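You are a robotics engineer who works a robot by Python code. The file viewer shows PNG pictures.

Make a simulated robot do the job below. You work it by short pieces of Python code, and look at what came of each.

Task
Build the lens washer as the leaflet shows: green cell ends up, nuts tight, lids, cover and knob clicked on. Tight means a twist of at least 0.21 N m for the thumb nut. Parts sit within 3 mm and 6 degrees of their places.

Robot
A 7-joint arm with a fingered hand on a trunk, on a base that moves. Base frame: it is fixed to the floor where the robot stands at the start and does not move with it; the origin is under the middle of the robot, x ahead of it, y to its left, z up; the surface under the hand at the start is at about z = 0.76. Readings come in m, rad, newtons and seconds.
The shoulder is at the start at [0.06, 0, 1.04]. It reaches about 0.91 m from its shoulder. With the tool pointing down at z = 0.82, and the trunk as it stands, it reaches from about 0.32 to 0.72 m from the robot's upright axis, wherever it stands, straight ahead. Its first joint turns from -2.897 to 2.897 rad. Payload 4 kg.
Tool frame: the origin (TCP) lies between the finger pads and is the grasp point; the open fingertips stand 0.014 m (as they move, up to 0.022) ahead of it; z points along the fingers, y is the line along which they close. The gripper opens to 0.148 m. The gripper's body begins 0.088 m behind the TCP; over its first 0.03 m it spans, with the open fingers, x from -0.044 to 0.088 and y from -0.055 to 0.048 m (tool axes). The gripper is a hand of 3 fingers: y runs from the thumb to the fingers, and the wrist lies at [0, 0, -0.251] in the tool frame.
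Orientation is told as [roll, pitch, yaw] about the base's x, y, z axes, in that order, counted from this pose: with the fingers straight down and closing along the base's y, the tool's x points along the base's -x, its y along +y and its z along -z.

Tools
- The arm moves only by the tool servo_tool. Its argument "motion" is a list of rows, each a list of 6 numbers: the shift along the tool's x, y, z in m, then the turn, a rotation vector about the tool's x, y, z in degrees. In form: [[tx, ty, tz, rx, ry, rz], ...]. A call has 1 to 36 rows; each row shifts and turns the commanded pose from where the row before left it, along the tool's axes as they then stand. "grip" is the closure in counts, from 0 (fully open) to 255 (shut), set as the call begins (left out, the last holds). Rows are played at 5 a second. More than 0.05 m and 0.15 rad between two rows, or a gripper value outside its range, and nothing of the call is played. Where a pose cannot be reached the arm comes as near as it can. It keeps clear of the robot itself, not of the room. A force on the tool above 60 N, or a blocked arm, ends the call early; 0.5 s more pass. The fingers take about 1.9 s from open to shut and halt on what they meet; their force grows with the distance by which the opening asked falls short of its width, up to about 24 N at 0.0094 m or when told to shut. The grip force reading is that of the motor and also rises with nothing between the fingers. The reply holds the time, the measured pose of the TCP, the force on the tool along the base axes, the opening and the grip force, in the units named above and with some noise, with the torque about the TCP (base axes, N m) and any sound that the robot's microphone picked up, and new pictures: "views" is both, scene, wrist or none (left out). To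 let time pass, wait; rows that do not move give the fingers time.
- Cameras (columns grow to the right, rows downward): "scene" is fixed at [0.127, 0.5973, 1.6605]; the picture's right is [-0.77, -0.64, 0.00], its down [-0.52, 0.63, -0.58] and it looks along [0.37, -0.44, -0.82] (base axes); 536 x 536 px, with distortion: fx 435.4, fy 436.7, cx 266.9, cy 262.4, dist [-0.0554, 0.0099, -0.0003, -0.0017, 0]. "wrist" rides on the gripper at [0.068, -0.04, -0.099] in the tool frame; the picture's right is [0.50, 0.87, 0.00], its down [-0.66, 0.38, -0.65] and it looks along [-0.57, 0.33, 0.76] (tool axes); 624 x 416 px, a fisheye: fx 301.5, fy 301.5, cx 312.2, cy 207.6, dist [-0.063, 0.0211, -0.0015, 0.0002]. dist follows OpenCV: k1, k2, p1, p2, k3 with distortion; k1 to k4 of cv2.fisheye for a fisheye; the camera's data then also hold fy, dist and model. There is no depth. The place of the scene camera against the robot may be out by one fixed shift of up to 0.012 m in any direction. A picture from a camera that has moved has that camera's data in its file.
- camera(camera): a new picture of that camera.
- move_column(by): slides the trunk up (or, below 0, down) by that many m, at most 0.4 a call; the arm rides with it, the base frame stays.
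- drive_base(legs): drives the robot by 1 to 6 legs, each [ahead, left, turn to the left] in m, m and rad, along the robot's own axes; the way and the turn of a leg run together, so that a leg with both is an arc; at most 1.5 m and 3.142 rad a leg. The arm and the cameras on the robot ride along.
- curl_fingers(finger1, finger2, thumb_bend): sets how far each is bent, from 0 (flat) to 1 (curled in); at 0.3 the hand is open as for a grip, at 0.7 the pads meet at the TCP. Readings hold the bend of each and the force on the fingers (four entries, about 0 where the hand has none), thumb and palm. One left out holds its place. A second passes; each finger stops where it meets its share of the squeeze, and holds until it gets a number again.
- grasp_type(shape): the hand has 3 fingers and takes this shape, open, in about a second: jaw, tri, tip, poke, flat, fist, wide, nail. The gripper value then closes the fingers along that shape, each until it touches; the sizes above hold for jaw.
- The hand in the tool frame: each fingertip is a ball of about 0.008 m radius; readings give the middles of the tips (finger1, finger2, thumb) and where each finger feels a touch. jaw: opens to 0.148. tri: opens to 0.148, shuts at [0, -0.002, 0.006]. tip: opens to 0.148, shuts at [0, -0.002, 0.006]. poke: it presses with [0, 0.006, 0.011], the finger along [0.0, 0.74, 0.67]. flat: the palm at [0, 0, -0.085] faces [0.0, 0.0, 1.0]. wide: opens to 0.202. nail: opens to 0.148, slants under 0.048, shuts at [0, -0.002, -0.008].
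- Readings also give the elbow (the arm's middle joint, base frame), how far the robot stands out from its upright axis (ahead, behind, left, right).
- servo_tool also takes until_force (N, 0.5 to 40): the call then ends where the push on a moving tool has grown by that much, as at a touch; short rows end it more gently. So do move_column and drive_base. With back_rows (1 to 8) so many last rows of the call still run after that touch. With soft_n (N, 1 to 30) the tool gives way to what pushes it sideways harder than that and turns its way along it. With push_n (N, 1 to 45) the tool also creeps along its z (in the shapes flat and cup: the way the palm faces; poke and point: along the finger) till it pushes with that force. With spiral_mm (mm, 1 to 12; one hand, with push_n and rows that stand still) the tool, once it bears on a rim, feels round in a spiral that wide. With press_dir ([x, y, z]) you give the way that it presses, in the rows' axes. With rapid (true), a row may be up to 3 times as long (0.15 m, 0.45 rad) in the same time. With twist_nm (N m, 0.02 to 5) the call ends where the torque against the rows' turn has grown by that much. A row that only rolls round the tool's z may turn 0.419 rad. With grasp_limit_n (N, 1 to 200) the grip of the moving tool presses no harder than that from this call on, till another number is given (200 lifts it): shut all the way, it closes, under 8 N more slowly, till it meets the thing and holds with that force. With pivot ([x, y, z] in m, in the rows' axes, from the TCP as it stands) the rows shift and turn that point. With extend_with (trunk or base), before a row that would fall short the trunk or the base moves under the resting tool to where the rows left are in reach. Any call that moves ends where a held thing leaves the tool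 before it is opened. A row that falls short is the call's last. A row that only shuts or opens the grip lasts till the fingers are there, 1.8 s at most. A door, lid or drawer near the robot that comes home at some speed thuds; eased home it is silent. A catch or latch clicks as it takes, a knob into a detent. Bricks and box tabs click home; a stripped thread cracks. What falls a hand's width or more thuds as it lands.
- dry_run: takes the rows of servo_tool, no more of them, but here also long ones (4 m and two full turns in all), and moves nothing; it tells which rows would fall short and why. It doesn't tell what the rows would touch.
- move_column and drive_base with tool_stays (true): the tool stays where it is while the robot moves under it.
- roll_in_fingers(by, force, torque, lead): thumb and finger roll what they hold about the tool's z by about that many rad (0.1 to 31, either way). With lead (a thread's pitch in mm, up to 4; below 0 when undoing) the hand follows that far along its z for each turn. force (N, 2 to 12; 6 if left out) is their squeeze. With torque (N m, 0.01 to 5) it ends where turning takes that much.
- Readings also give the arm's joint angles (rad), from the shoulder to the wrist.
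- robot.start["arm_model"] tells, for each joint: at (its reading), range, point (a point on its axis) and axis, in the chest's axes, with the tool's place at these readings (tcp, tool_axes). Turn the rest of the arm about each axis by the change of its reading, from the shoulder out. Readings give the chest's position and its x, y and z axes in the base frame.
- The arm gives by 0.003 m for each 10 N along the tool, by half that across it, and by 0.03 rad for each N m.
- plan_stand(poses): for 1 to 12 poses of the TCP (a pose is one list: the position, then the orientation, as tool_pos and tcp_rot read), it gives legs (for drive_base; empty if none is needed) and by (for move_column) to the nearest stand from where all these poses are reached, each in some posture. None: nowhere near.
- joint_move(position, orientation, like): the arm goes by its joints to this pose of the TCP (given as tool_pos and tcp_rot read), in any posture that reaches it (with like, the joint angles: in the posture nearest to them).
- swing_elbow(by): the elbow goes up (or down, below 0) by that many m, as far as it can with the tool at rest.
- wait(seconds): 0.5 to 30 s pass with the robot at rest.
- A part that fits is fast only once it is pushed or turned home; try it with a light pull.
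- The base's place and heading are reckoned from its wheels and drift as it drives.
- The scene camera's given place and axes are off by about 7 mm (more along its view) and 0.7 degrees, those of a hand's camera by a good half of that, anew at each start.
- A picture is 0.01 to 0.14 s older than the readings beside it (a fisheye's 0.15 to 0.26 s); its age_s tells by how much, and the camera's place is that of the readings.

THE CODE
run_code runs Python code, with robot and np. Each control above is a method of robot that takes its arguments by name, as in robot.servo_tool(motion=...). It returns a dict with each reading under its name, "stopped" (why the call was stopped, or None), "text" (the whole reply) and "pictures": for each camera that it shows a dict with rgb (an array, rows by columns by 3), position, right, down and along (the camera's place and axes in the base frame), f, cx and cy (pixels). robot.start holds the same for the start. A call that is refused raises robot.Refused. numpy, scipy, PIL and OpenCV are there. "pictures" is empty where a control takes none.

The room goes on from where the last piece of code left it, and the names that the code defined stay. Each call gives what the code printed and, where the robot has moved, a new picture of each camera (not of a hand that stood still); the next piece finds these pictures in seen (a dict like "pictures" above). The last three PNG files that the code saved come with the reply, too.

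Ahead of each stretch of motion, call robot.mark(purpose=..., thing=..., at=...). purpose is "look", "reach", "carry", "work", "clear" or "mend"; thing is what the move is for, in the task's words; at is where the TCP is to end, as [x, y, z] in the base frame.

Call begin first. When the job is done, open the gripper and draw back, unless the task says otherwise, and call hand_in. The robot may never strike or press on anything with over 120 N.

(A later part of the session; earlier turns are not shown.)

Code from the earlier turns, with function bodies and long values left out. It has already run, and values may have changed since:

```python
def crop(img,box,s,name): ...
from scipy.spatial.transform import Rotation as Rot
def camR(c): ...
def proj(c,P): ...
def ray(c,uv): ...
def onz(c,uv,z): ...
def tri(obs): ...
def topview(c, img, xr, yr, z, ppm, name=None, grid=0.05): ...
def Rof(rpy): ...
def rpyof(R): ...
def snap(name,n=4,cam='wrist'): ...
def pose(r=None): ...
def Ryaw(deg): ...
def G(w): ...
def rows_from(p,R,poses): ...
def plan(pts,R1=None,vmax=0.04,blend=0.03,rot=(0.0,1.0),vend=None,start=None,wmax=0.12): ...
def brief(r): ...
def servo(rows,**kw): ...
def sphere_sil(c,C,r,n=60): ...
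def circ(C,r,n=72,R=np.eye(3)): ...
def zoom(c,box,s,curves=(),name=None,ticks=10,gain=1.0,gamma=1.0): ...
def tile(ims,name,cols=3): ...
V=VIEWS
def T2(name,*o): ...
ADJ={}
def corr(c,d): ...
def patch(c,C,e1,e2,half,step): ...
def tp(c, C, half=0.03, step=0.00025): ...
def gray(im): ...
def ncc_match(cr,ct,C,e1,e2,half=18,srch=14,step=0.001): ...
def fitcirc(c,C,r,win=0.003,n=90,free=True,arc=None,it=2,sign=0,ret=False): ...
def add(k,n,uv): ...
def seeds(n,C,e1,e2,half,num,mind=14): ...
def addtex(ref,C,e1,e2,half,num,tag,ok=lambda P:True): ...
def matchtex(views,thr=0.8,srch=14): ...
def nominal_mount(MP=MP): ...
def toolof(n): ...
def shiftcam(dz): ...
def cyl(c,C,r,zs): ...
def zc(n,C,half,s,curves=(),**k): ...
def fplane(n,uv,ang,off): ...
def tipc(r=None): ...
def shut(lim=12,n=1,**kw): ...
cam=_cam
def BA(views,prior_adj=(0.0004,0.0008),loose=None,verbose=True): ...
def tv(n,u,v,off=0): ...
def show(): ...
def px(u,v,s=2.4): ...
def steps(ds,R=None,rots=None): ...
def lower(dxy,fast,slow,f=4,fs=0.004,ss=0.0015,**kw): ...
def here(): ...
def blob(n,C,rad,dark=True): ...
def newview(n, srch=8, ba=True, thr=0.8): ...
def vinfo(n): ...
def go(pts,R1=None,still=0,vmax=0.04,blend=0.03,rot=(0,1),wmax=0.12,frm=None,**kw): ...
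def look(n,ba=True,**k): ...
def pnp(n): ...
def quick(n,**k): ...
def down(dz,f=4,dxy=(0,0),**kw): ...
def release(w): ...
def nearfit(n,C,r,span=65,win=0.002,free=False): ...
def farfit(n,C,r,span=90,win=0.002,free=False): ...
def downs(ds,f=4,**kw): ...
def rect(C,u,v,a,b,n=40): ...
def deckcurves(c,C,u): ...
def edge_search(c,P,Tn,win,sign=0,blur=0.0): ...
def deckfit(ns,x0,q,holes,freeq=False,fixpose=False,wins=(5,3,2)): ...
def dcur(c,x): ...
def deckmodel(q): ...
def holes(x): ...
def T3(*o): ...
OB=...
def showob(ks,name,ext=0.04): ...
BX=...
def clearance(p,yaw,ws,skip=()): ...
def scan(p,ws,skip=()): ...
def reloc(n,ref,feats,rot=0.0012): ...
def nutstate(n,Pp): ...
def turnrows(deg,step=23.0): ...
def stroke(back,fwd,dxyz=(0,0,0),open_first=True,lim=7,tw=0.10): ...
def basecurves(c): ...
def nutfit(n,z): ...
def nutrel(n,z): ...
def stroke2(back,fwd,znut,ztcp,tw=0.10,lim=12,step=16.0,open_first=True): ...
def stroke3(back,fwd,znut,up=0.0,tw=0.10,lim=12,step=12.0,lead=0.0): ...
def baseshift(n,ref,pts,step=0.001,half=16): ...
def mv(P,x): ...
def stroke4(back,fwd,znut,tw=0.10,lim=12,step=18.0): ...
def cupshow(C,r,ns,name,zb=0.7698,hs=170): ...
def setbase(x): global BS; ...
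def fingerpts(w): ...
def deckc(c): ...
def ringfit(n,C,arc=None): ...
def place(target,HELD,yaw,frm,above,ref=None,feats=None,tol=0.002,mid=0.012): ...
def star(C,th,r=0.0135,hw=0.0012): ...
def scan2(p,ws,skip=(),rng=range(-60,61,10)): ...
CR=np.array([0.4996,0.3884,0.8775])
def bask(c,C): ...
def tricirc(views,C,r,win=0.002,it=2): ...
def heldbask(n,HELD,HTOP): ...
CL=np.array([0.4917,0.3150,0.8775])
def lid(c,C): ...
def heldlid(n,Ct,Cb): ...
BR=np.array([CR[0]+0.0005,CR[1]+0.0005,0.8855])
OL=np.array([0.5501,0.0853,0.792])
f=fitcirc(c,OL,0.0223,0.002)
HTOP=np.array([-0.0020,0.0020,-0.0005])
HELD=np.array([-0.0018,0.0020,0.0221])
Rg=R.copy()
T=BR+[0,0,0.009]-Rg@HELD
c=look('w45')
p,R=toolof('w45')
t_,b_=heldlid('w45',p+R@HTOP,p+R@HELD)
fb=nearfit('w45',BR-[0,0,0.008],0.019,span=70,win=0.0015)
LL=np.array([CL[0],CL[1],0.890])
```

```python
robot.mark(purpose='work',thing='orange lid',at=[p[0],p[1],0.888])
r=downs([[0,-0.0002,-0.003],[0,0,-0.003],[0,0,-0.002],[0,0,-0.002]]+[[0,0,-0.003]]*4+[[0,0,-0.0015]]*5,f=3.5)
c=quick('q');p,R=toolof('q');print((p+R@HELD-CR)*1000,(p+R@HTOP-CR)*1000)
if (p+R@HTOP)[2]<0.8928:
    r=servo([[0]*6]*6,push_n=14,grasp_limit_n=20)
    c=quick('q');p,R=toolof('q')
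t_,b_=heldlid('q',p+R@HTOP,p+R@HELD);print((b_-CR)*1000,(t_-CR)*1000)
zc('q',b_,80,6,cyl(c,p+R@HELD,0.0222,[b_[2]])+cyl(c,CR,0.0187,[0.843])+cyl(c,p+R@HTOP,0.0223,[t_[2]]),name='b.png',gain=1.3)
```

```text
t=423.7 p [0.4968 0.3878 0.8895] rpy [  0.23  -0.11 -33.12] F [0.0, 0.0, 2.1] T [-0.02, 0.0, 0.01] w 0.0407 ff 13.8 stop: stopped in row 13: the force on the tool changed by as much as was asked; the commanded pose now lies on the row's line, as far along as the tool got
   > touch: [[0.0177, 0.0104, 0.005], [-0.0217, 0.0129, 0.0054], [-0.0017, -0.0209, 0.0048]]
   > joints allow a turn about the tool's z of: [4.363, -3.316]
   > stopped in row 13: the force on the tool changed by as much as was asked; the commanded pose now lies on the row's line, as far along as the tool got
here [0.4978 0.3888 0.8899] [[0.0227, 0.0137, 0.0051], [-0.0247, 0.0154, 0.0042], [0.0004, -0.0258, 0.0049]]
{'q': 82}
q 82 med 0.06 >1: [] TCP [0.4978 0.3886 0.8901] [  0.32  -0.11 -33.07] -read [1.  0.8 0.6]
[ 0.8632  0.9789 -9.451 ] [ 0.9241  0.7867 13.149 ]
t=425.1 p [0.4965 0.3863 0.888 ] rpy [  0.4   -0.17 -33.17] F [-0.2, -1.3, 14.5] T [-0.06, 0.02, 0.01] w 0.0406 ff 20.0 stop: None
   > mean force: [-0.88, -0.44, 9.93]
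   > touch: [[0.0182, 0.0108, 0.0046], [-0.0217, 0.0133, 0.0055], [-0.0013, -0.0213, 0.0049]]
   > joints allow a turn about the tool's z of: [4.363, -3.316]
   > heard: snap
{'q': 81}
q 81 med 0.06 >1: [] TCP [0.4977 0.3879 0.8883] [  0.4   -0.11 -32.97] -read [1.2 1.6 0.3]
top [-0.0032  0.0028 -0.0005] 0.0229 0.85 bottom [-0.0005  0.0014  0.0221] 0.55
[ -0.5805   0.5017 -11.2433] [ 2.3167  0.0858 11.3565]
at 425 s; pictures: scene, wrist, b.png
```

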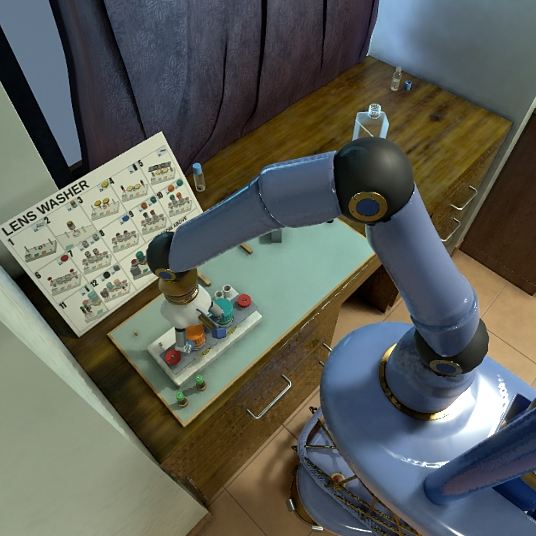

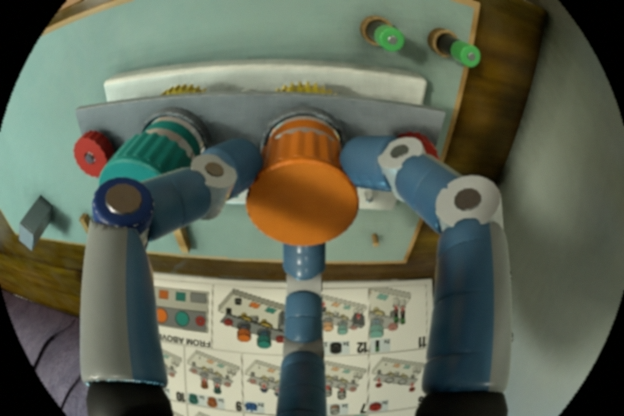

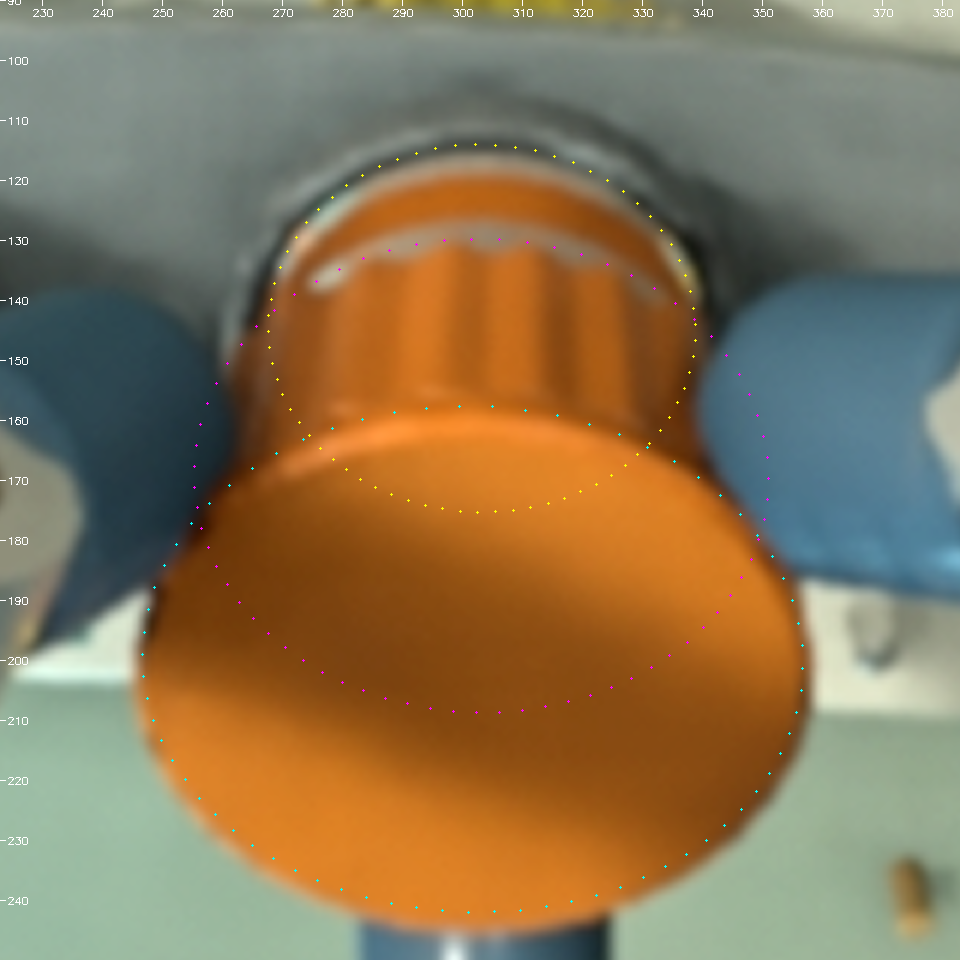

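```python
V['g7']=V['q'];ADJ['g7']=ADJ['q'].copy()
OB.pop('olid',None);OB['ocup']=([0.5001,0.3888,0.890],0.0228)
C1,e=tricirc(['w35','w36','w37','w34','w45','w43','w33'],[0.4456,0.4387,0.8175],0.007,win=0.0015);print(C1,e)
C2,e=tricirc(['w35','w34','w45','w43','w33','g7'],[0.4506,0.4887,0.8175],0.007,win=0.0015);print(C2,e)
for k in('tubeA','tubeB'):
    print(k,[(n,round(float(np.linalg.norm(cam(n)['position']-OB[k][0])),2),proj(cam(n),OB[k][0])[0].round()) for n in V if n[0] in 'wg' and n not in('w%d'%i for i in range(22)) and np.linalg.norm(cam(n)['position']-OB[k][0])<0.26])
def cell(c,C): return cyl(c,C,0.007,[C[2],0.7698])
tile([zc(n,C-[0,0,0.02],h,250/h,cell(cam(n),C),gain=1.3) for n,C,h in(('w35',C1,40),('w35',C2,40),('w36',C1,40))]+[zc(n,np.array(OB['tubeA'][0])-[0,0.01,0.005],h,250/h,cyl(cam(n),OB['tubeA'][0],0.0105,[0.817,0.792])+cyl(cam(n),OB['tubeB'][0],0.0105,[0.817]),gain=1.1) for n,h in(('w33',40),('w44',45),('g6',45))],'a.png',3)
R_=range(-120,0,10)
scan2([C1[0],C1[1],0.818],[0.011,0.026],('cell1',),R_)
scan2([C1[0],C1[1],0.818],[0.011,0.026],('cell1','cell2'),R_)
scan2([C2[0],C2[1],0.818],[0.011,0.026],('cell2',),R_)
scan2([*OB['tubeA'][0][:2],0.840],[0.011,0.026],('tubeA',),R_)
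scan2([*OB['tubeB'][0][:2],0.840],[0.011,0.026],('tubeB',),R_)
```

```text
[0.446  0.4385 0.8193] 0.8
[0.4512 0.4894 0.8175] 0.9
tubeA [('w22', 0.25, array([67., 49.])), ('w24', 0.24, array([294., 198.])), ('w25', 0.22, array([293., 233.])), ('w28', 0.25, array([237., 265.])), ('w29', 0.16, array([464., 240.])), ('g1', 0.14, array([477., 294.])), ('w30', 0.23, array([217., 174.])), ('w31', 0.22, array([214., 178.])), ('w33', 0.23, array([119.,  99.])), ('w34', 0.22, array([113., 103.])), ('w36', 0.23, array([122., 121.])), ('w37', 0.24, array([129., 113.])), ('w39', 0.25, array([255., 186.])), ('g4', 0.25, array([162., 209.])), ('w43', 0.24, array([253., 184.])), ('w44', 0.21, array([598., 194.])), ('g6', 0.2, array([618., 222.])), ('g7', 0.25, array([158., 204.]))]
tubeB [('w22', 0.26, array([51., 35.])), ('w24', 0.25, array([269., 207.])), ('w25', 0.23, array([265., 241.])), ('w29', 0.15, array([434., 228.])), ('g1', 0.13, array([446., 287.])), ('w30', 0.23, array([190., 164.])), ('w31', 0.22, array([185., 167.])), ('w33', 0.24, array([98., 85.])), ('w34', 0.23, array([91., 88.])), ('w36', 0.24, array([100., 106.])), ('w37', 0.25, array([108.,  99.])), ('w39', 0.25, array([228., 186.])), ('g4', 0.26, array([139., 208.])), ('w43', 0.25, array([226., 183.])), ('w44', 0.19, array([581., 191.])), ('g6', 0.18, array([603., 221.])), ('g7', 0.26, array([135., 203.]))]
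-120:-9deck -110:-5deck -100:-0deck -90:-3ocup -80:-8ocup -70:-10deck -60:-12deck -50:-14deck -40:-14deck -30:-14deck -20:-14deck -10:-11deck
-120:-9deck -110:-5deck -100:-0deck -90:-3ocup -80:-8ocup -70:-10deck -60:-12deck -50:-14deck -40:-14deck -30:-14deck -20:-14deck -10:-11deck
-120:4cell1 -110:7cell1 -100:5deck -90:-1deck -80:-6deck -70:-10deck -60:-6deck -50:1deck -40:7deck -30:9cell1 -20:6cell1 -10:4cell1
-120:-3tcup -110:2tcup -100:5deck -90:5deck -80:5deck -70:7deck -60:9deck -50:9tubeB -40:8tubeB -30:5tcup -20:-1tcup -10:-4tcup
-120:6deck -110:5deck -100:4deck -90:5deck -80:5deck -70:7deck -60:8tubeA -50:8tubeA -40:8tubeA -30:8tubeA -20:9tubeA -10:8deck
at 425 s; pictures: a.png
```

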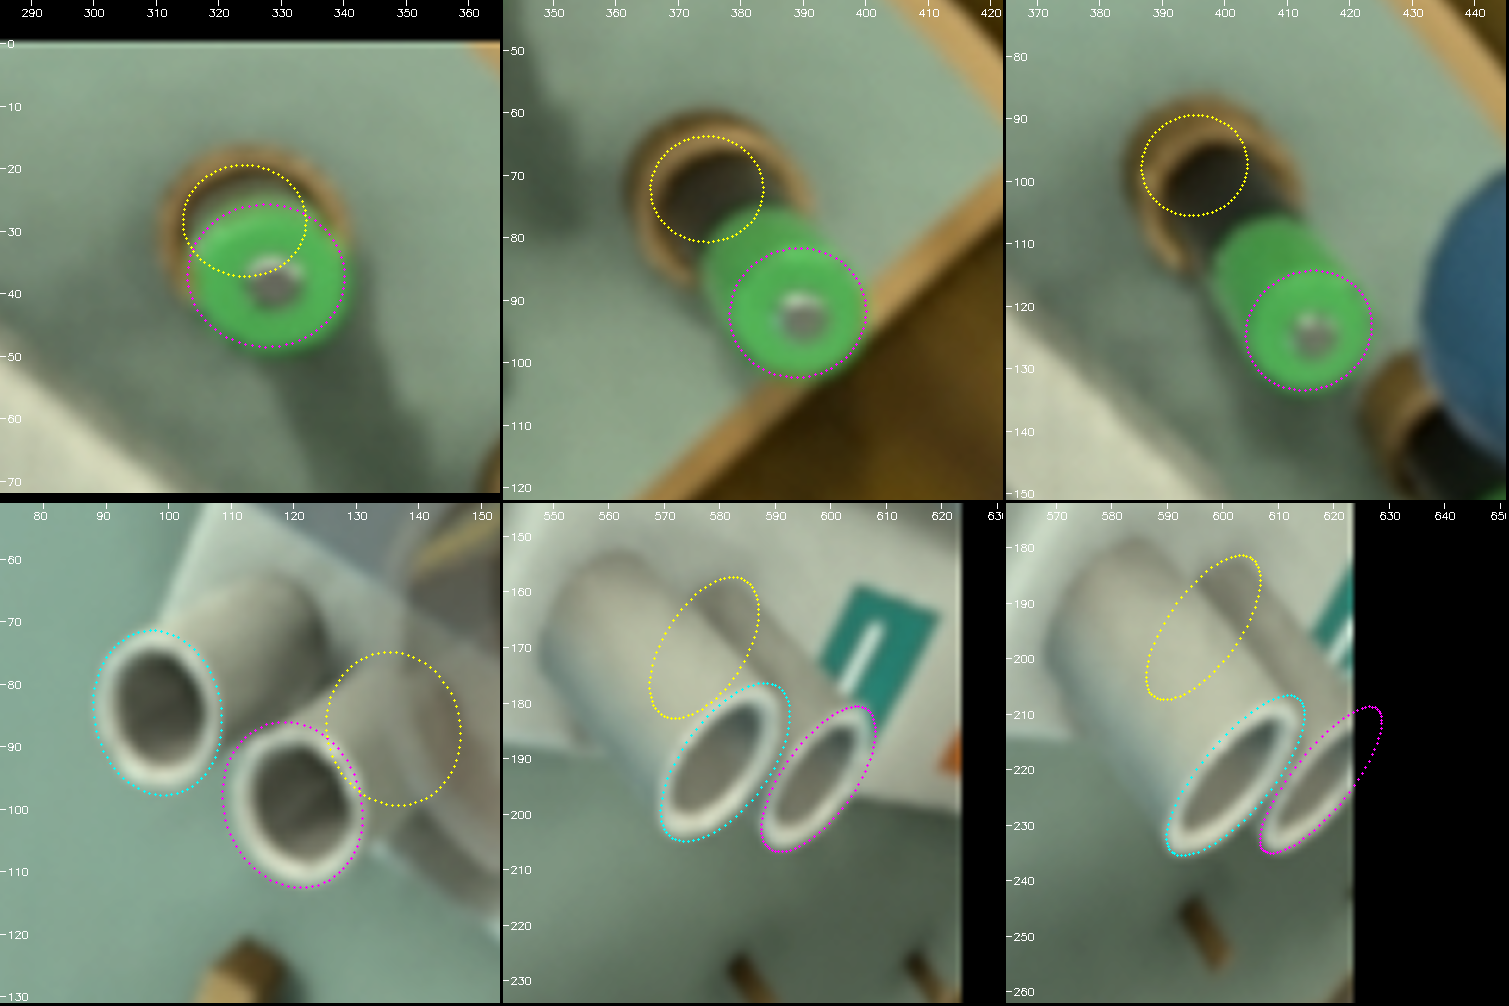

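```python
C1=np.array([0.4460,0.4386,0.8183]);C2=np.array([0.4510,0.4892,0.8183])
OB['cell1']=(list(C1),0.0072);OB['cell2']=(list(C2),0.0072)
for z in(0.8185,0.8205):
  for w in(0.011,0.022):
    print(z,w,end=': ');scan2([C1[0],C1[1],z],[w],('cell1',),range(-108,-86,3))
def box(k):
    C,th,a,b=BX[k];return rect(np.array(C),np.array([np.cos(th),np.sin(th),0]),np.array([-np.sin(th),np.cos(th),0]),a,b,n=60)
c=cam('w35');zoom(c,(150,0,420,190),5,[proj(c,box('deck')),proj(c,box('base'))],name='a.png',ticks=20)
# finger outline check
c=cam('g2');p_,R_=toolof('g2');K=fingerpts(0.018);cur=[]
for a in(-90,30,150):
    an=np.radians(1.07+a)
    for k in K[::3]:
        P=np.array([p_[0]+k[0]*np.cos(an),p_[1]+k[0]*np.sin(an),p_[2]-k[1]]);v=P-c['position'];v/=np.linalg.norm(v);e1=np.cross(v,[0,0,1]);e1/=np.linalg.norm(e1);e2=np.cross(v,e1)
        t=np.linspace(0,2*np.pi,50)[:,None];cur.append((proj(c,P+k[2]*(np.cos(t)*e1+np.sin(t)*e2)),0))
zoom(c,(0,100,624,416),2.2,cur,name='b.png',ticks=0)
```

```text
0.8185 0.011: -108:-1deck -105:0deck -102:2deck -99:3deck -96:3ocup -93:1ocup -90:-0ocup -87:-2ocup
0.8185 0.022: -108:-3deck -105:-2deck -102:-0deck -99:1deck -96:2ocup -93:-0ocup -90:-2ocup -87:-4ocup
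0.8205 0.011: -108:-0deck -105:1deck -102:2deck -99:4deck -96:3ocup -93:1ocup -90:-0ocup -87:-2ocup
0.8205 0.022: -108:-3deck -105:-1deck -102:0deck -99:2deck -96:2ocup -93:-0ocup -90:-2ocup -87:-4ocup
at 425 s; pictures: a.png, b.png
```

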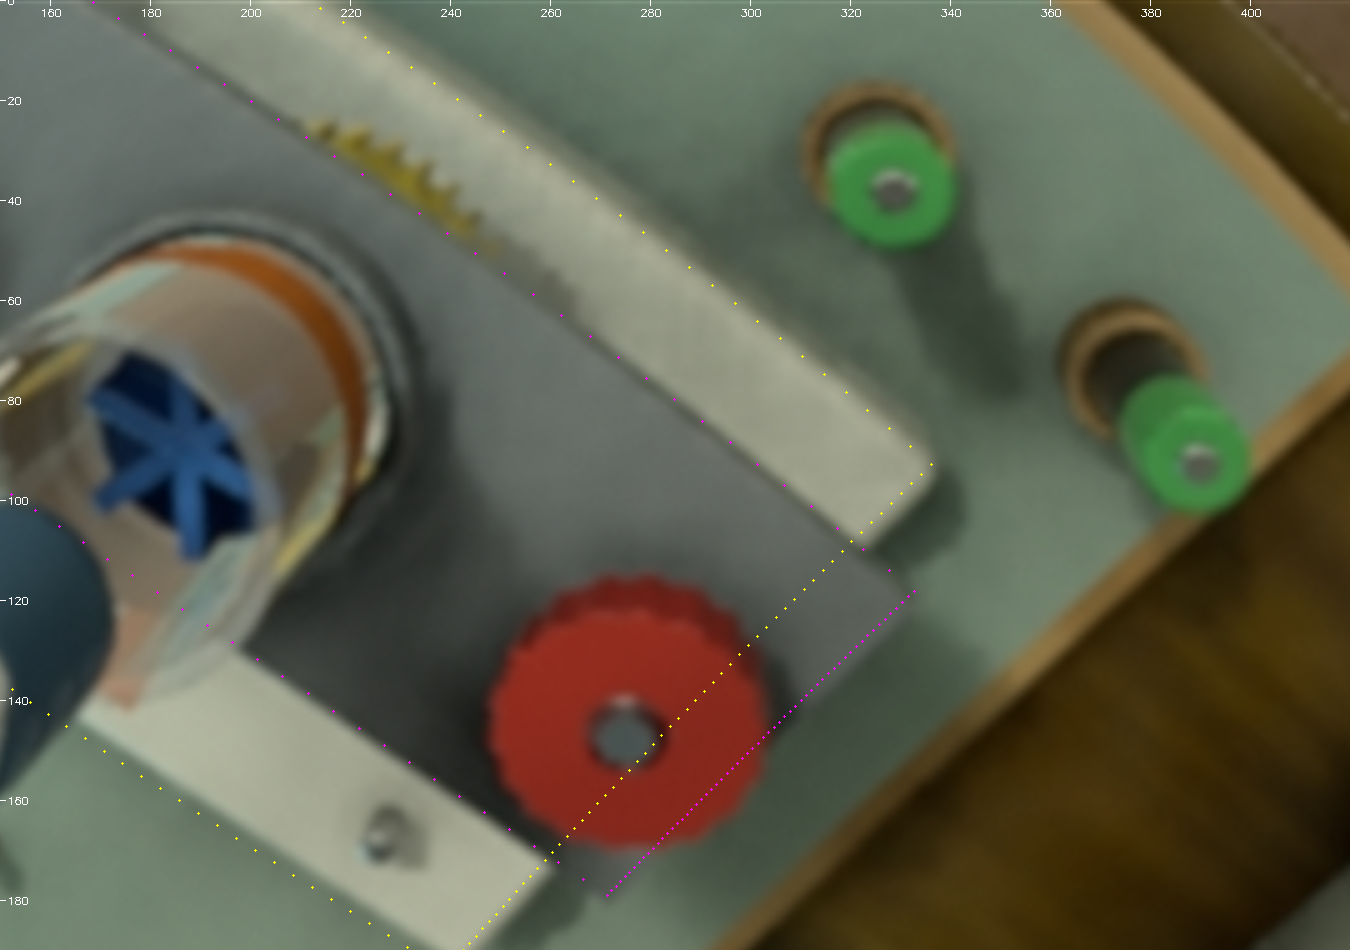

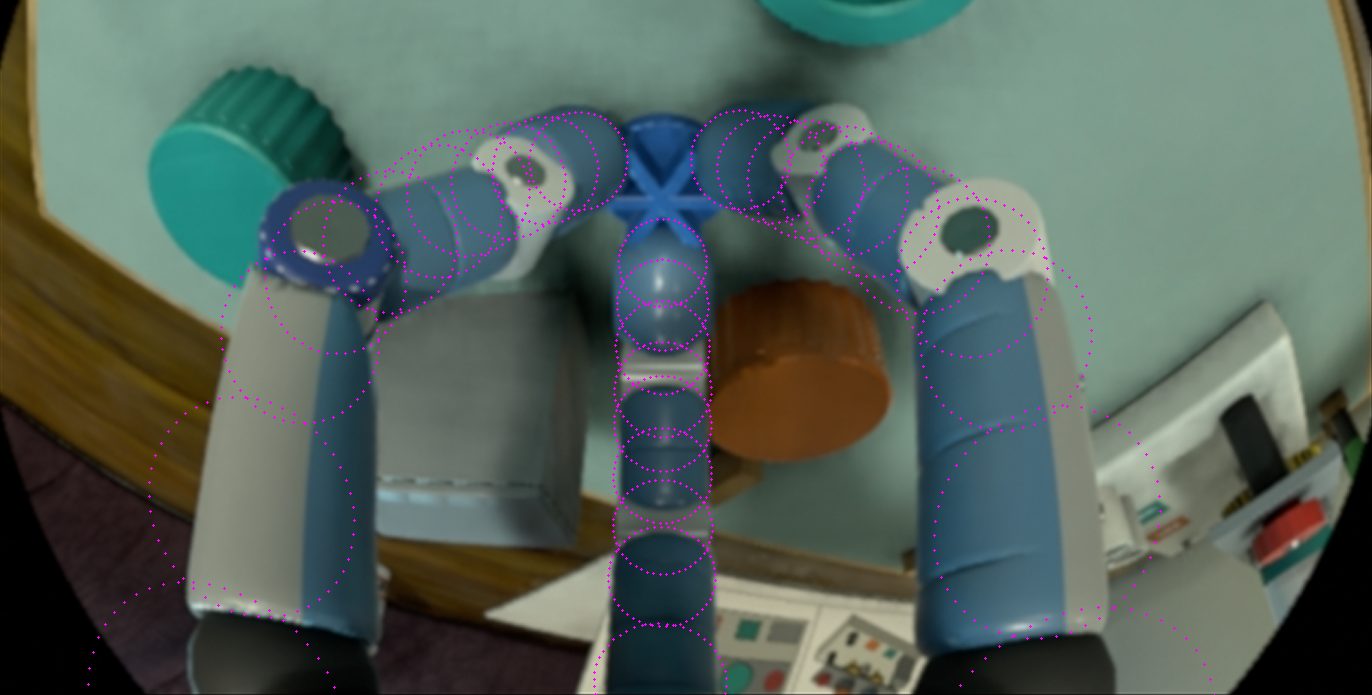

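```python
p,R=toolof('g7')
robot.mark(purpose='clear',thing='orange lid',at=[p[0],p[1],0.92])
servo(steps([[0,0,0.003]],R))
release(0.060)
p,R=here()
robot.mark(purpose='reach',thing='cell',at=[C1[0],C1[1],0.8195])
r=go([[p[0],p[1],0.925],[C1[0],C1[1],0.925],[C1[0],C1[1],0.905]],Ryaw(-98),still=2,vmax=0.03,blend=0.02,rot=(0.2,0.95),wmax=0.14)
c=look('w46');p,R=toolof('w46');f=fitcirc(c,C1,0.007,0.0015);print(f,(p-f[0])*1000)
zoom(c,(0,0,624,416),2,[proj(c,box('deck'))]+cell(c,C1)+cyl(c,OB['ocup'][0],0.0225,[0.890]),name='a.png',ticks=0)
```

```text
t=425.6 p [0.4965 0.3864 0.8885] rpy [  0.4   -0.23 -32.95] F [0.7, -0.2, 6.5] T [-0.03, 0.0, 0.01] w 0.0405 ff 19.7 stop: None
   > touch: [[0.018, 0.0114, 0.0054], [-0.0216, 0.0129, 0.0058], [-0.0009, -0.0205, 0.0051]]
   > joints allow a turn about the tool's z of: [4.363, -3.316]
t=427.4 p [0.4965 0.3864 0.8883] rpy [  0.29  -0.06 -33.17] F [-1.1, 0.4, 0.7] T [0.0, 0.0, 0.01] w 0.0609 ff 0.0 stop: None
   > mean force: [0.22, 0.05, 1.09]
   > joints allow a turn about the tool's z of: [4.363, -3.316]
t=431.1 p [0.4446 0.4378 0.9027] rpy [ -0.29  -0.23 -97.75] F [-0.7, -0.3, -0.5] T [-0.01, -0.01, -0.01] w 0.0608 ff 0.1 stop: None
   > mean force: [-0.28, 0.07, 0.08]
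   > joints allow a turn about the tool's z of: [3.142, -4.712]
{'w46': 30}
w46 30 med 0.04 >1: [] TCP [0.4461 0.4387 0.9023] [ -0.2   -0.19 -97.82] -read [ 1.5  0.9 -0.4]
(array([0.4467, 0.4391, 0.8183]), np.float64(0.00669869253906739), np.float64(0.4888888888888889)) [-0.6475 -0.4254 84.0157]
at 431 s; pictures: scene, wrist, a.png
```

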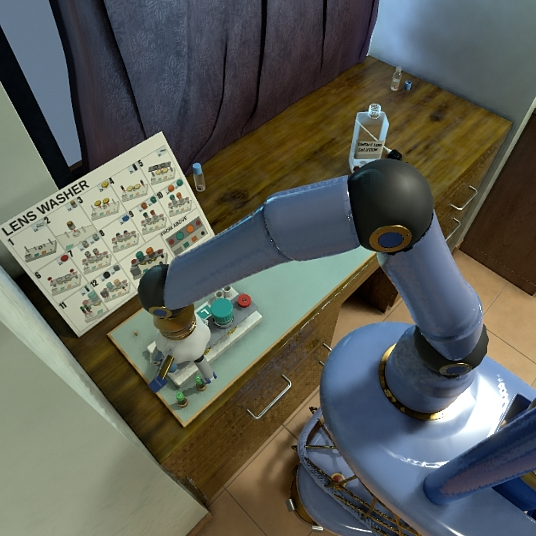

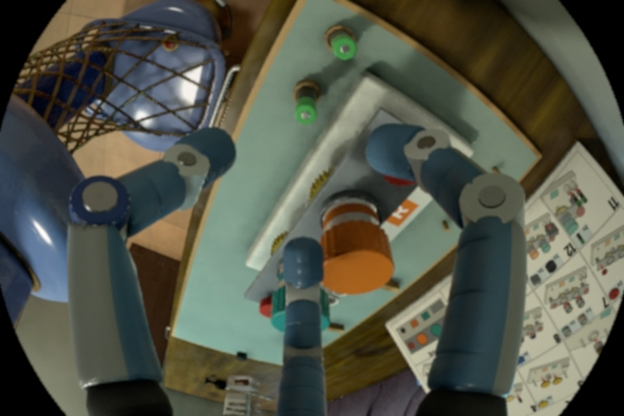

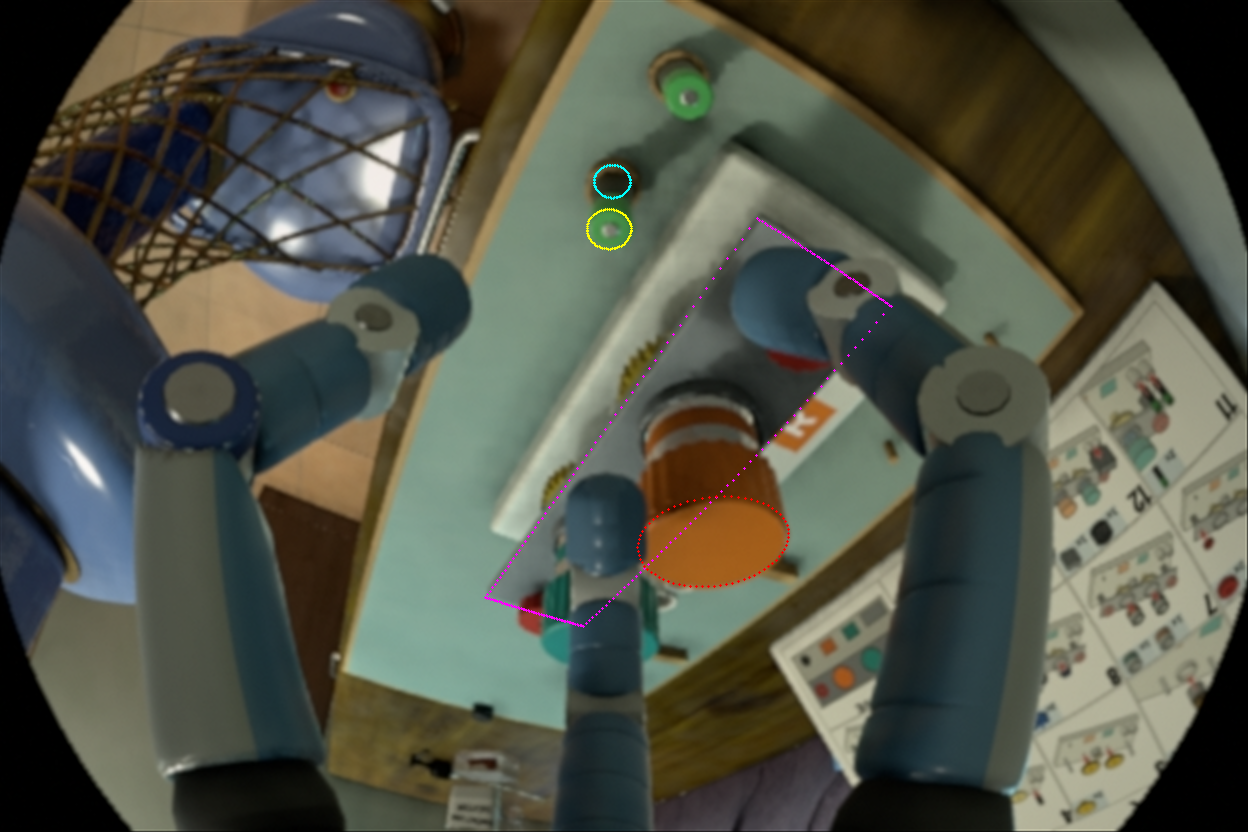

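```python
r=go([[C1[0]-0.0005,C1[1],0.842]],Ryaw(-98.5),still=2,vmax=0.015,frm='w46',grip=G(0.025),until_force=2.5);print(r['fingertips'],tipc(r))
c=look('w47');p,R=toolof('w47');f=fitcirc(c,C1,0.007,0.0015);print(f,(p-f[0])*1000)
print(clearance([p[0],p[1],0.82],-98.5,[0.025],('cell1','ocup')),clearance([p[0],p[1],0.82],-98.5,[0.025],('cell1','deck')))
zc('w47',C1,110,5,[proj(c,box('deck'))]+cell(c,f[0])+cyl(c,OB['ocup'][0],0.0225,[0.890]),name='a.png',ticks=20,gain=1.3)
```

```text
t=434.1 p [0.4458 0.4371 0.8426] rpy [  0.11   0.17 -98.38] F [0.8, 0.0, 0.3] T [-0.02, 0.0, 0.05] w 0.0238 ff 0.1 stop: None
   > mean force: [0.02, 0.2, -0.42]
   > joints allow a turn about the tool's z of: [3.142, -4.712]
[[0.0171, 0.0102, 0.0061], [-0.0174, 0.0102, 0.006], [-0.0003, -0.0208, 0.0059]] (array([-0.0002, -0.0005,  0.006 ]), np.float64(0.020299586464111622))
{'w47': 23}
w47 23 med 0.06 >1: [] TCP [0.4457 0.4392 0.8416] [  0.08   0.12 -98.29] -read [-0.1  2.1 -1. ]
(array([0.4465, 0.4393, 0.8183]), np.float64(0.007000666624787906), np.float64(0.7222222222222222)) [-0.8644 -0.1201 23.325 ]
(np.float64(0.0020499825666197655), 'deck') (np.float64(0.003665454346542767), 'ocup')
at 434 s; pictures: scene, wrist, a.png
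```

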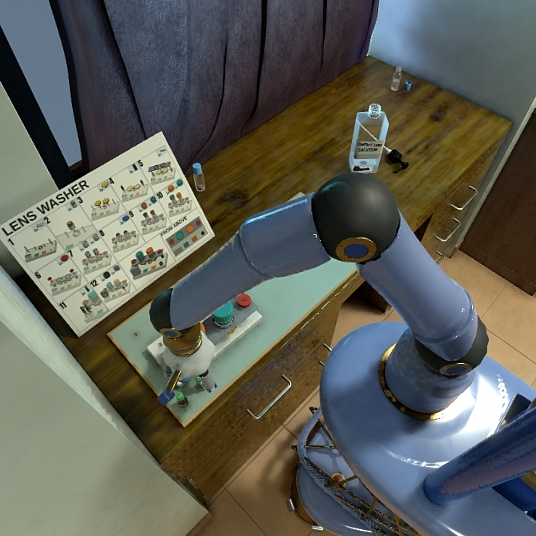

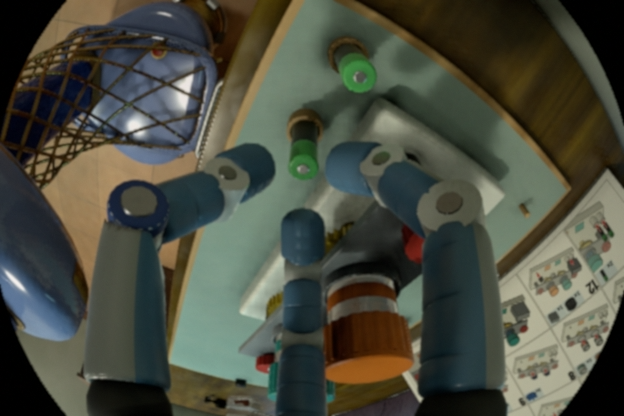

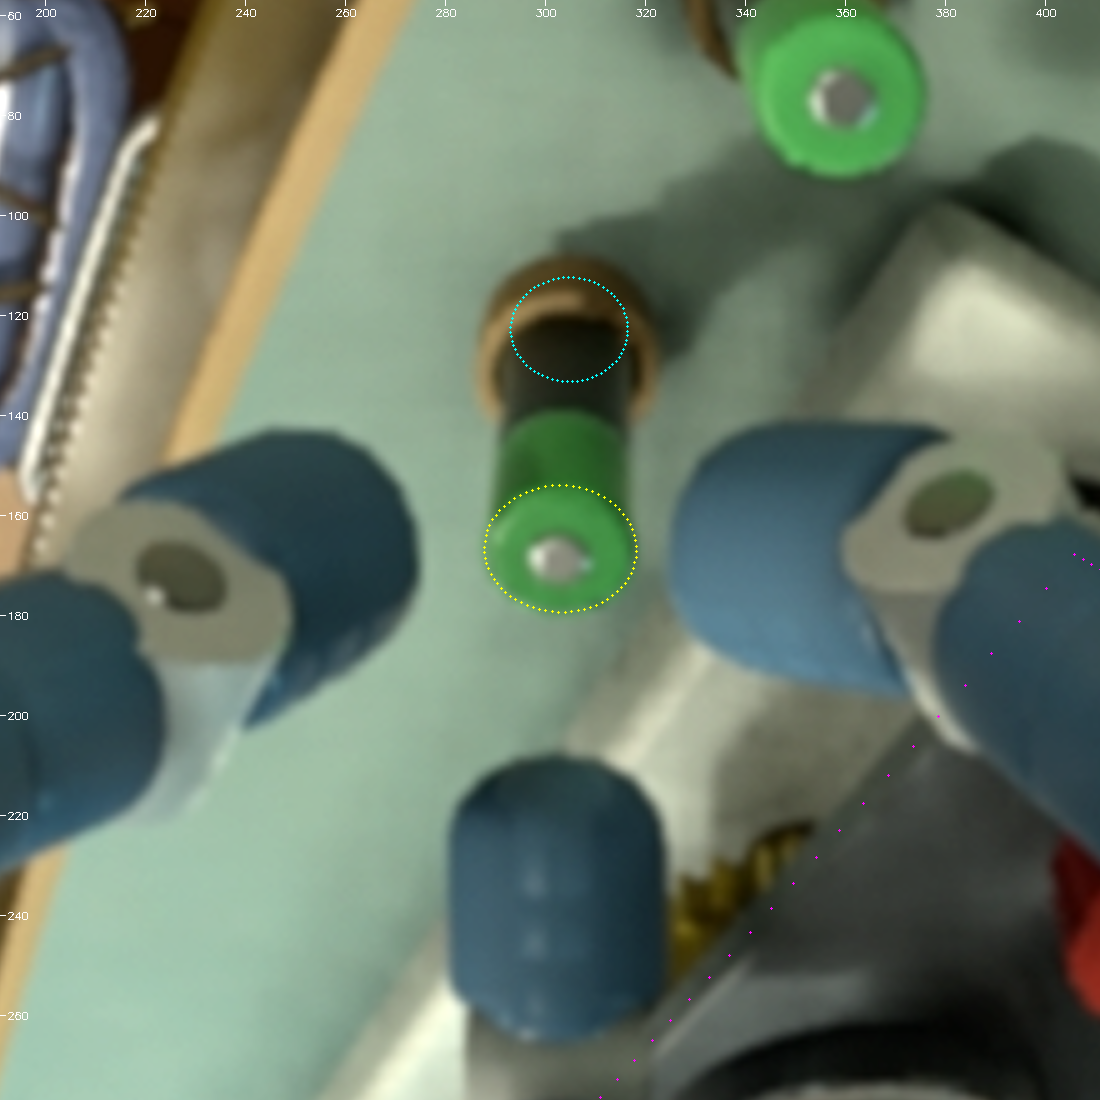

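```python
C1=f[0].copy()
r=servo(steps([[0,0,-0.005]]*4+[[0,0,-0.003]],R)+[[0]*6]*2,until_force=2.5)
c=quick('q');p,R=toolof('q');f=fitcirc(c,C1,0.007,0.0015);print(f,(p-f[0])*1000)
V['pre1']=V['q'];ADJ['pre1']=ADJ['q'].copy()
if not r['stopped'] and abs(p-f[0])[:2].max()<0.0025:
    r=shut(5,n=2)
    c=quick('q');p,R=toolof('q');f=fitcirc(c,f[0],0.007,0.0015);print(f,(p-f[0])*1000)
tile([zoom(cam(n),(265,125,345,225),8,cell(cam(n),C1),gain=1.4) for n in('pre1','q')],'b.png',2)
```

```text
t=435.7 p [0.4449 0.4375 0.8189] rpy [  0.11   0.17 -98.38] F [-1.4, -0.1, 0.6] T [-0.02, 0.01, 0.05] w 0.0238 ff 0.0 stop: None
   > mean force: [0.05, 0.47, -0.16]
   > joints allow a turn about the tool's z of: [3.142, -4.712]
{'q': 19}
q 19 med 0.06 >1: [] TCP [0.4462 0.439  0.8192] [  0.16   0.19 -98.32] -read [1.3 1.5 0.3]
(array([0.4465, 0.4395, 0.8183]), np.float64(0.006849717198278238), np.float64(0.6333333333333333)) [-0.3503 -0.5124  0.8972]
t=437.0 p [0.4448 0.4375 0.8185] rpy [  0.11   0.17 -98.38] F [0.0, -1.0, 0.4] T [0.01, 0.0, -0.02] w 0.0116 ff 4.8 stop: None
   > mean force: [0.19, -0.02, 0.42]
   > touch: [[0.0058, 0.0032, 0.0058], [-0.0059, 0.0029, 0.0059], [-0.0007, -0.0084, 0.0051]]
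   > joints allow a turn about the tool's z of: [3.142, -4.712]
[[0.0113, 0.0054, 0.0054], [-0.0111, 0.0059, 0.0056], [-0.0009, -0.0137, 0.0041]] [4.9, 5.0, 0.0, 0.1, 4.5, 0.0] (array([-0.    , -0.0008,  0.005 ]), np.float64(0.01292793136132789))
{'q': 19}
q 19 med 0.06 >1: [] TCP [0.4462 0.4391 0.8189] [  0.17   0.19 -98.32] -read [1.4 1.6 0.4]
(array([0.4459, 0.4394, 0.8183]), np.float64(0.007008340459762716), np.float64(0.7333333333333333)) [ 0.286  -0.3265  0.5975]
at 437 s; pictures: scene, wrist, b.png
```

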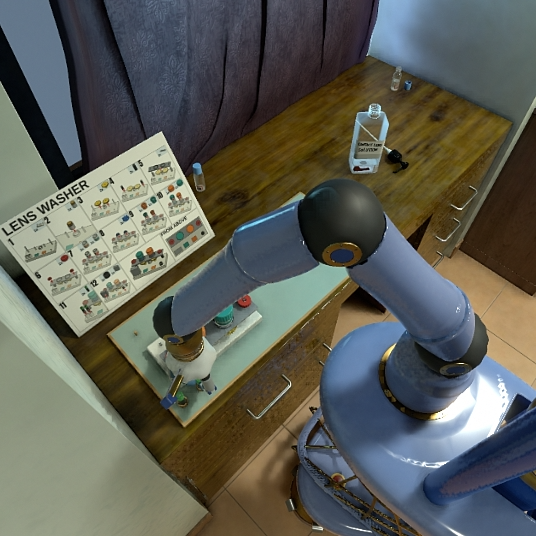

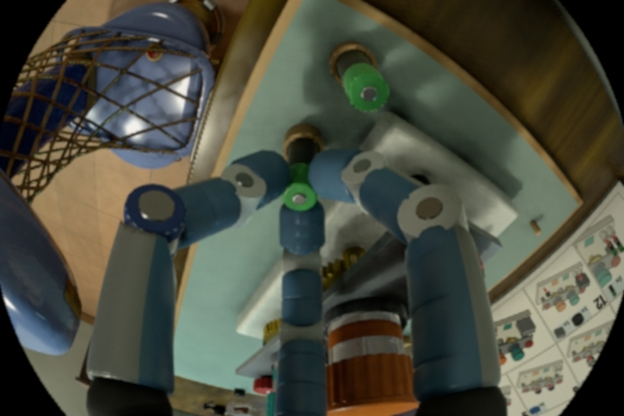

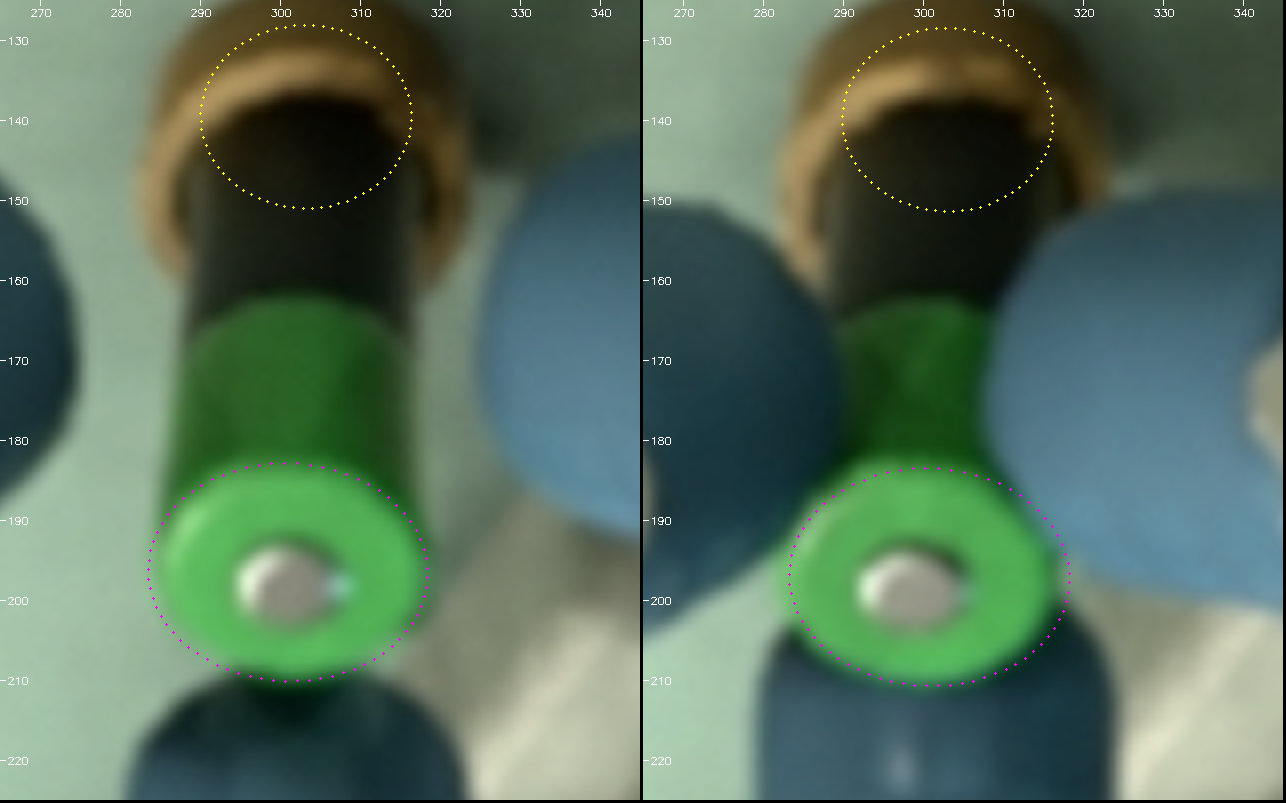

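```python
V['g8']=V['q'];ADJ['g8']=ADJ['q'].copy()
HTOP=R.T@(f[0]-p);HELD=R.T@(np.array([f[0][0]+0.0003,f[0][1],0.7698])-p);print(HTOP,HELD)
TBq=np.array(OB['tubeB'][0]);TAq=np.array(OB['tubeA'][0]);OB.pop('cell1')
Rg=Rot.from_euler('z',48,degrees=True).as_matrix()@R
T=TBq+[0,0,0.009]-Rg@HELD;print(T)
robot.mark(purpose='carry',thing='cell',at=[T[0],T[1],0.842])
r=go([[p[0],p[1],0.96],[T[0],T[1],0.96],T],Rg,still=2,vmax=0.04,blend=0.04,rot=(0.25,0.85),frm='q',grasp_limit_n=9);print(r['fingertips'])
c=look('w48');p,R=toolof('w48');t_,b_=p+R@HTOP,p+R@HELD;print((b_-TBq)*1000)
print(fitcirc(c,TAq,0.0078,0.0012),fitcirc(c,TAq,0.0103,0.0012),nearfit('w48',TBq,0.0078,span=80,win=0.0012),nearfit('w48',TBq,0.0103,span=80,win=0.0012))
zoom(c,(265,105,365,225),9,cyl(c,t_,0.007,[t_[2]])+cyl(c,b_,0.007,[b_[2]])+[(q,2) for C in(TAq,TBq) for rr in(0.0078,0.0103) for q in cyl(c,C,rr,[0.817])],name='b.png',gain=1.3)
```

```text
[ 0.0003 -0.0003  0.0006] [ 0.0002 -0.0002  0.0491]
[0.552  0.2438 0.8751]
t=440.9 p [0.5502 0.2414 0.8766] rpy [ -0.11   0.   -50.48] F [-0.1, -0.4, 0.0] T [0.0, -0.01, -0.01] w 0.0108 ff 9.2 stop: None
   > mean force: [-0.31, 0.34, -0.11]
   > touch: [[0.007, 0.0025, 0.0063], [-0.006, 0.0034, 0.0061], [0.0, -0.008, 0.005]]
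   > joints allow a turn about the tool's z of: [4.363, -3.316]
[[0.0094, 0.0062, 0.0051], [-0.0111, 0.0059, 0.0056], [0.0002, -0.0133, 0.0053]]
{'w48': 88}
w48 88 med 0.06 >1: [] TCP [0.5511 0.2429 0.8756] [ -0.04  -0.02 -50.64] -read [ 0.9  1.5 -1. ]
[-0.9308 -1.1569  9.5288]
(array([0.5544, 0.2673, 0.817 ]), np.float64(0.007557957746582045), np.float64(0.6777777777777778)) (array([0.5546, 0.2676, 0.817 ]), np.float64(0.009986347351706983), np.float64(0.5)) (array([0.5518, 0.243 , 0.817 ]), 0.0078, np.float64(0.525)) (array([0.5536, 0.2446, 0.817 ]), 0.0103, np.float64(0.75))
at 441 s; pictures: scene, wrist, b.png
```

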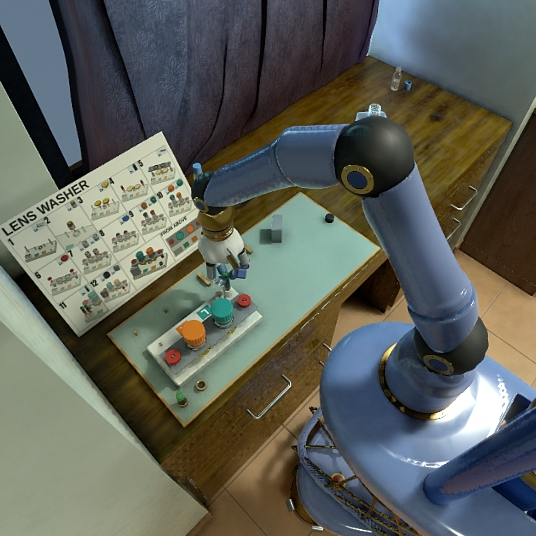

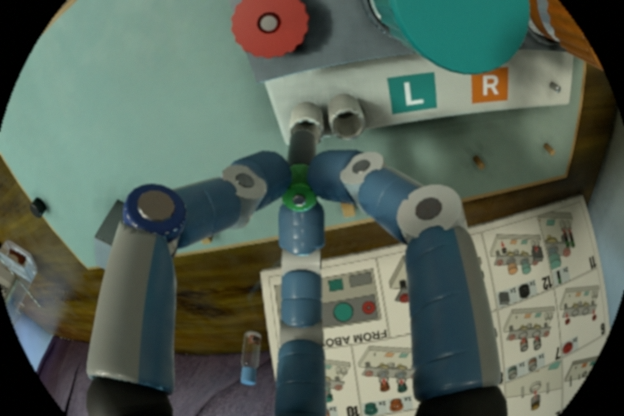

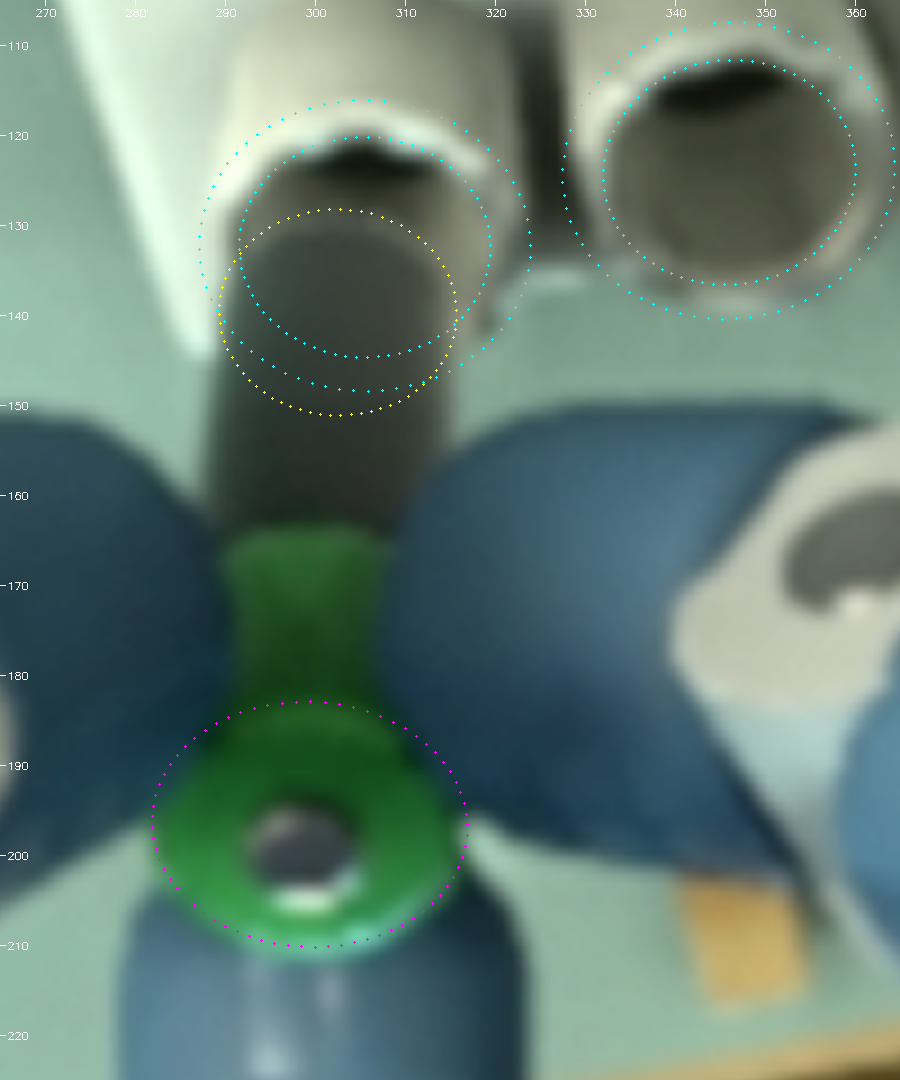

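```python
HELD=np.array([-0.0006,0.0003,0.0491]);HTOP=np.array([-0.0001,-0.0001,0.0006])
TAq=np.array([0.5545,0.2674,0.817]);TBq=np.array([0.5519,0.2444,0.817])
r=servo(steps([[0.0001,0.0014,-0.003],[0,0,-0.003],[0,0,-0.0012]],R)+[[0]*6]*2)
c=quick('q');p,R=toolof('q');t_,b_=p+R@HTOP,p+R@HELD
fa=fitcirc(c,TAq,0.0076,0.0012);print(fa,(b_-TBq)*1000,(b_-(fa[0]-TAq+TBq))*1000)
zoom(c,(270,105,370,185),11,cyl(c,b_,0.007,[b_[2]])+[(q,2) for C in(TAq,TBq) for rr in(0.0076,0.0102) for q in cyl(c,C,rr,[0.817])],name='b.png',gain=1.3)
```

```text
t=442.0 p [0.5513 0.2443 0.8701] rpy [ -0.06   0.   -50.48] F [0.1, 0.2, 1.1] T [0.02, -0.04, 0.01] w 0.0108 ff 9.4 stop: None
   > mean force: [0.05, 0.24, -0.08]
   > touch: [[0.006, 0.0028, 0.0066], [-0.0055, 0.0032, 0.0058], [0.0, -0.0071, 0.0052]]
   > joints allow a turn about the tool's z of: [4.363, -3.316]
{'q': 86}
q 86 med 0.07 >1: ['M122', 'M27', 'M70'] TCP [0.5519 0.2446 0.8696] [ -0.07   0.04 -50.65] -read [ 0.6  0.3 -0.5]
(array([0.555 , 0.2683, 0.817 ]), np.float64(0.007747677558566757), np.float64(0.5777777777777777)) [ 0.4968 -0.1017  3.4591] [-0.0192 -0.9523  3.4591]
at 442 s; pictures: scene, wrist, b.png
```

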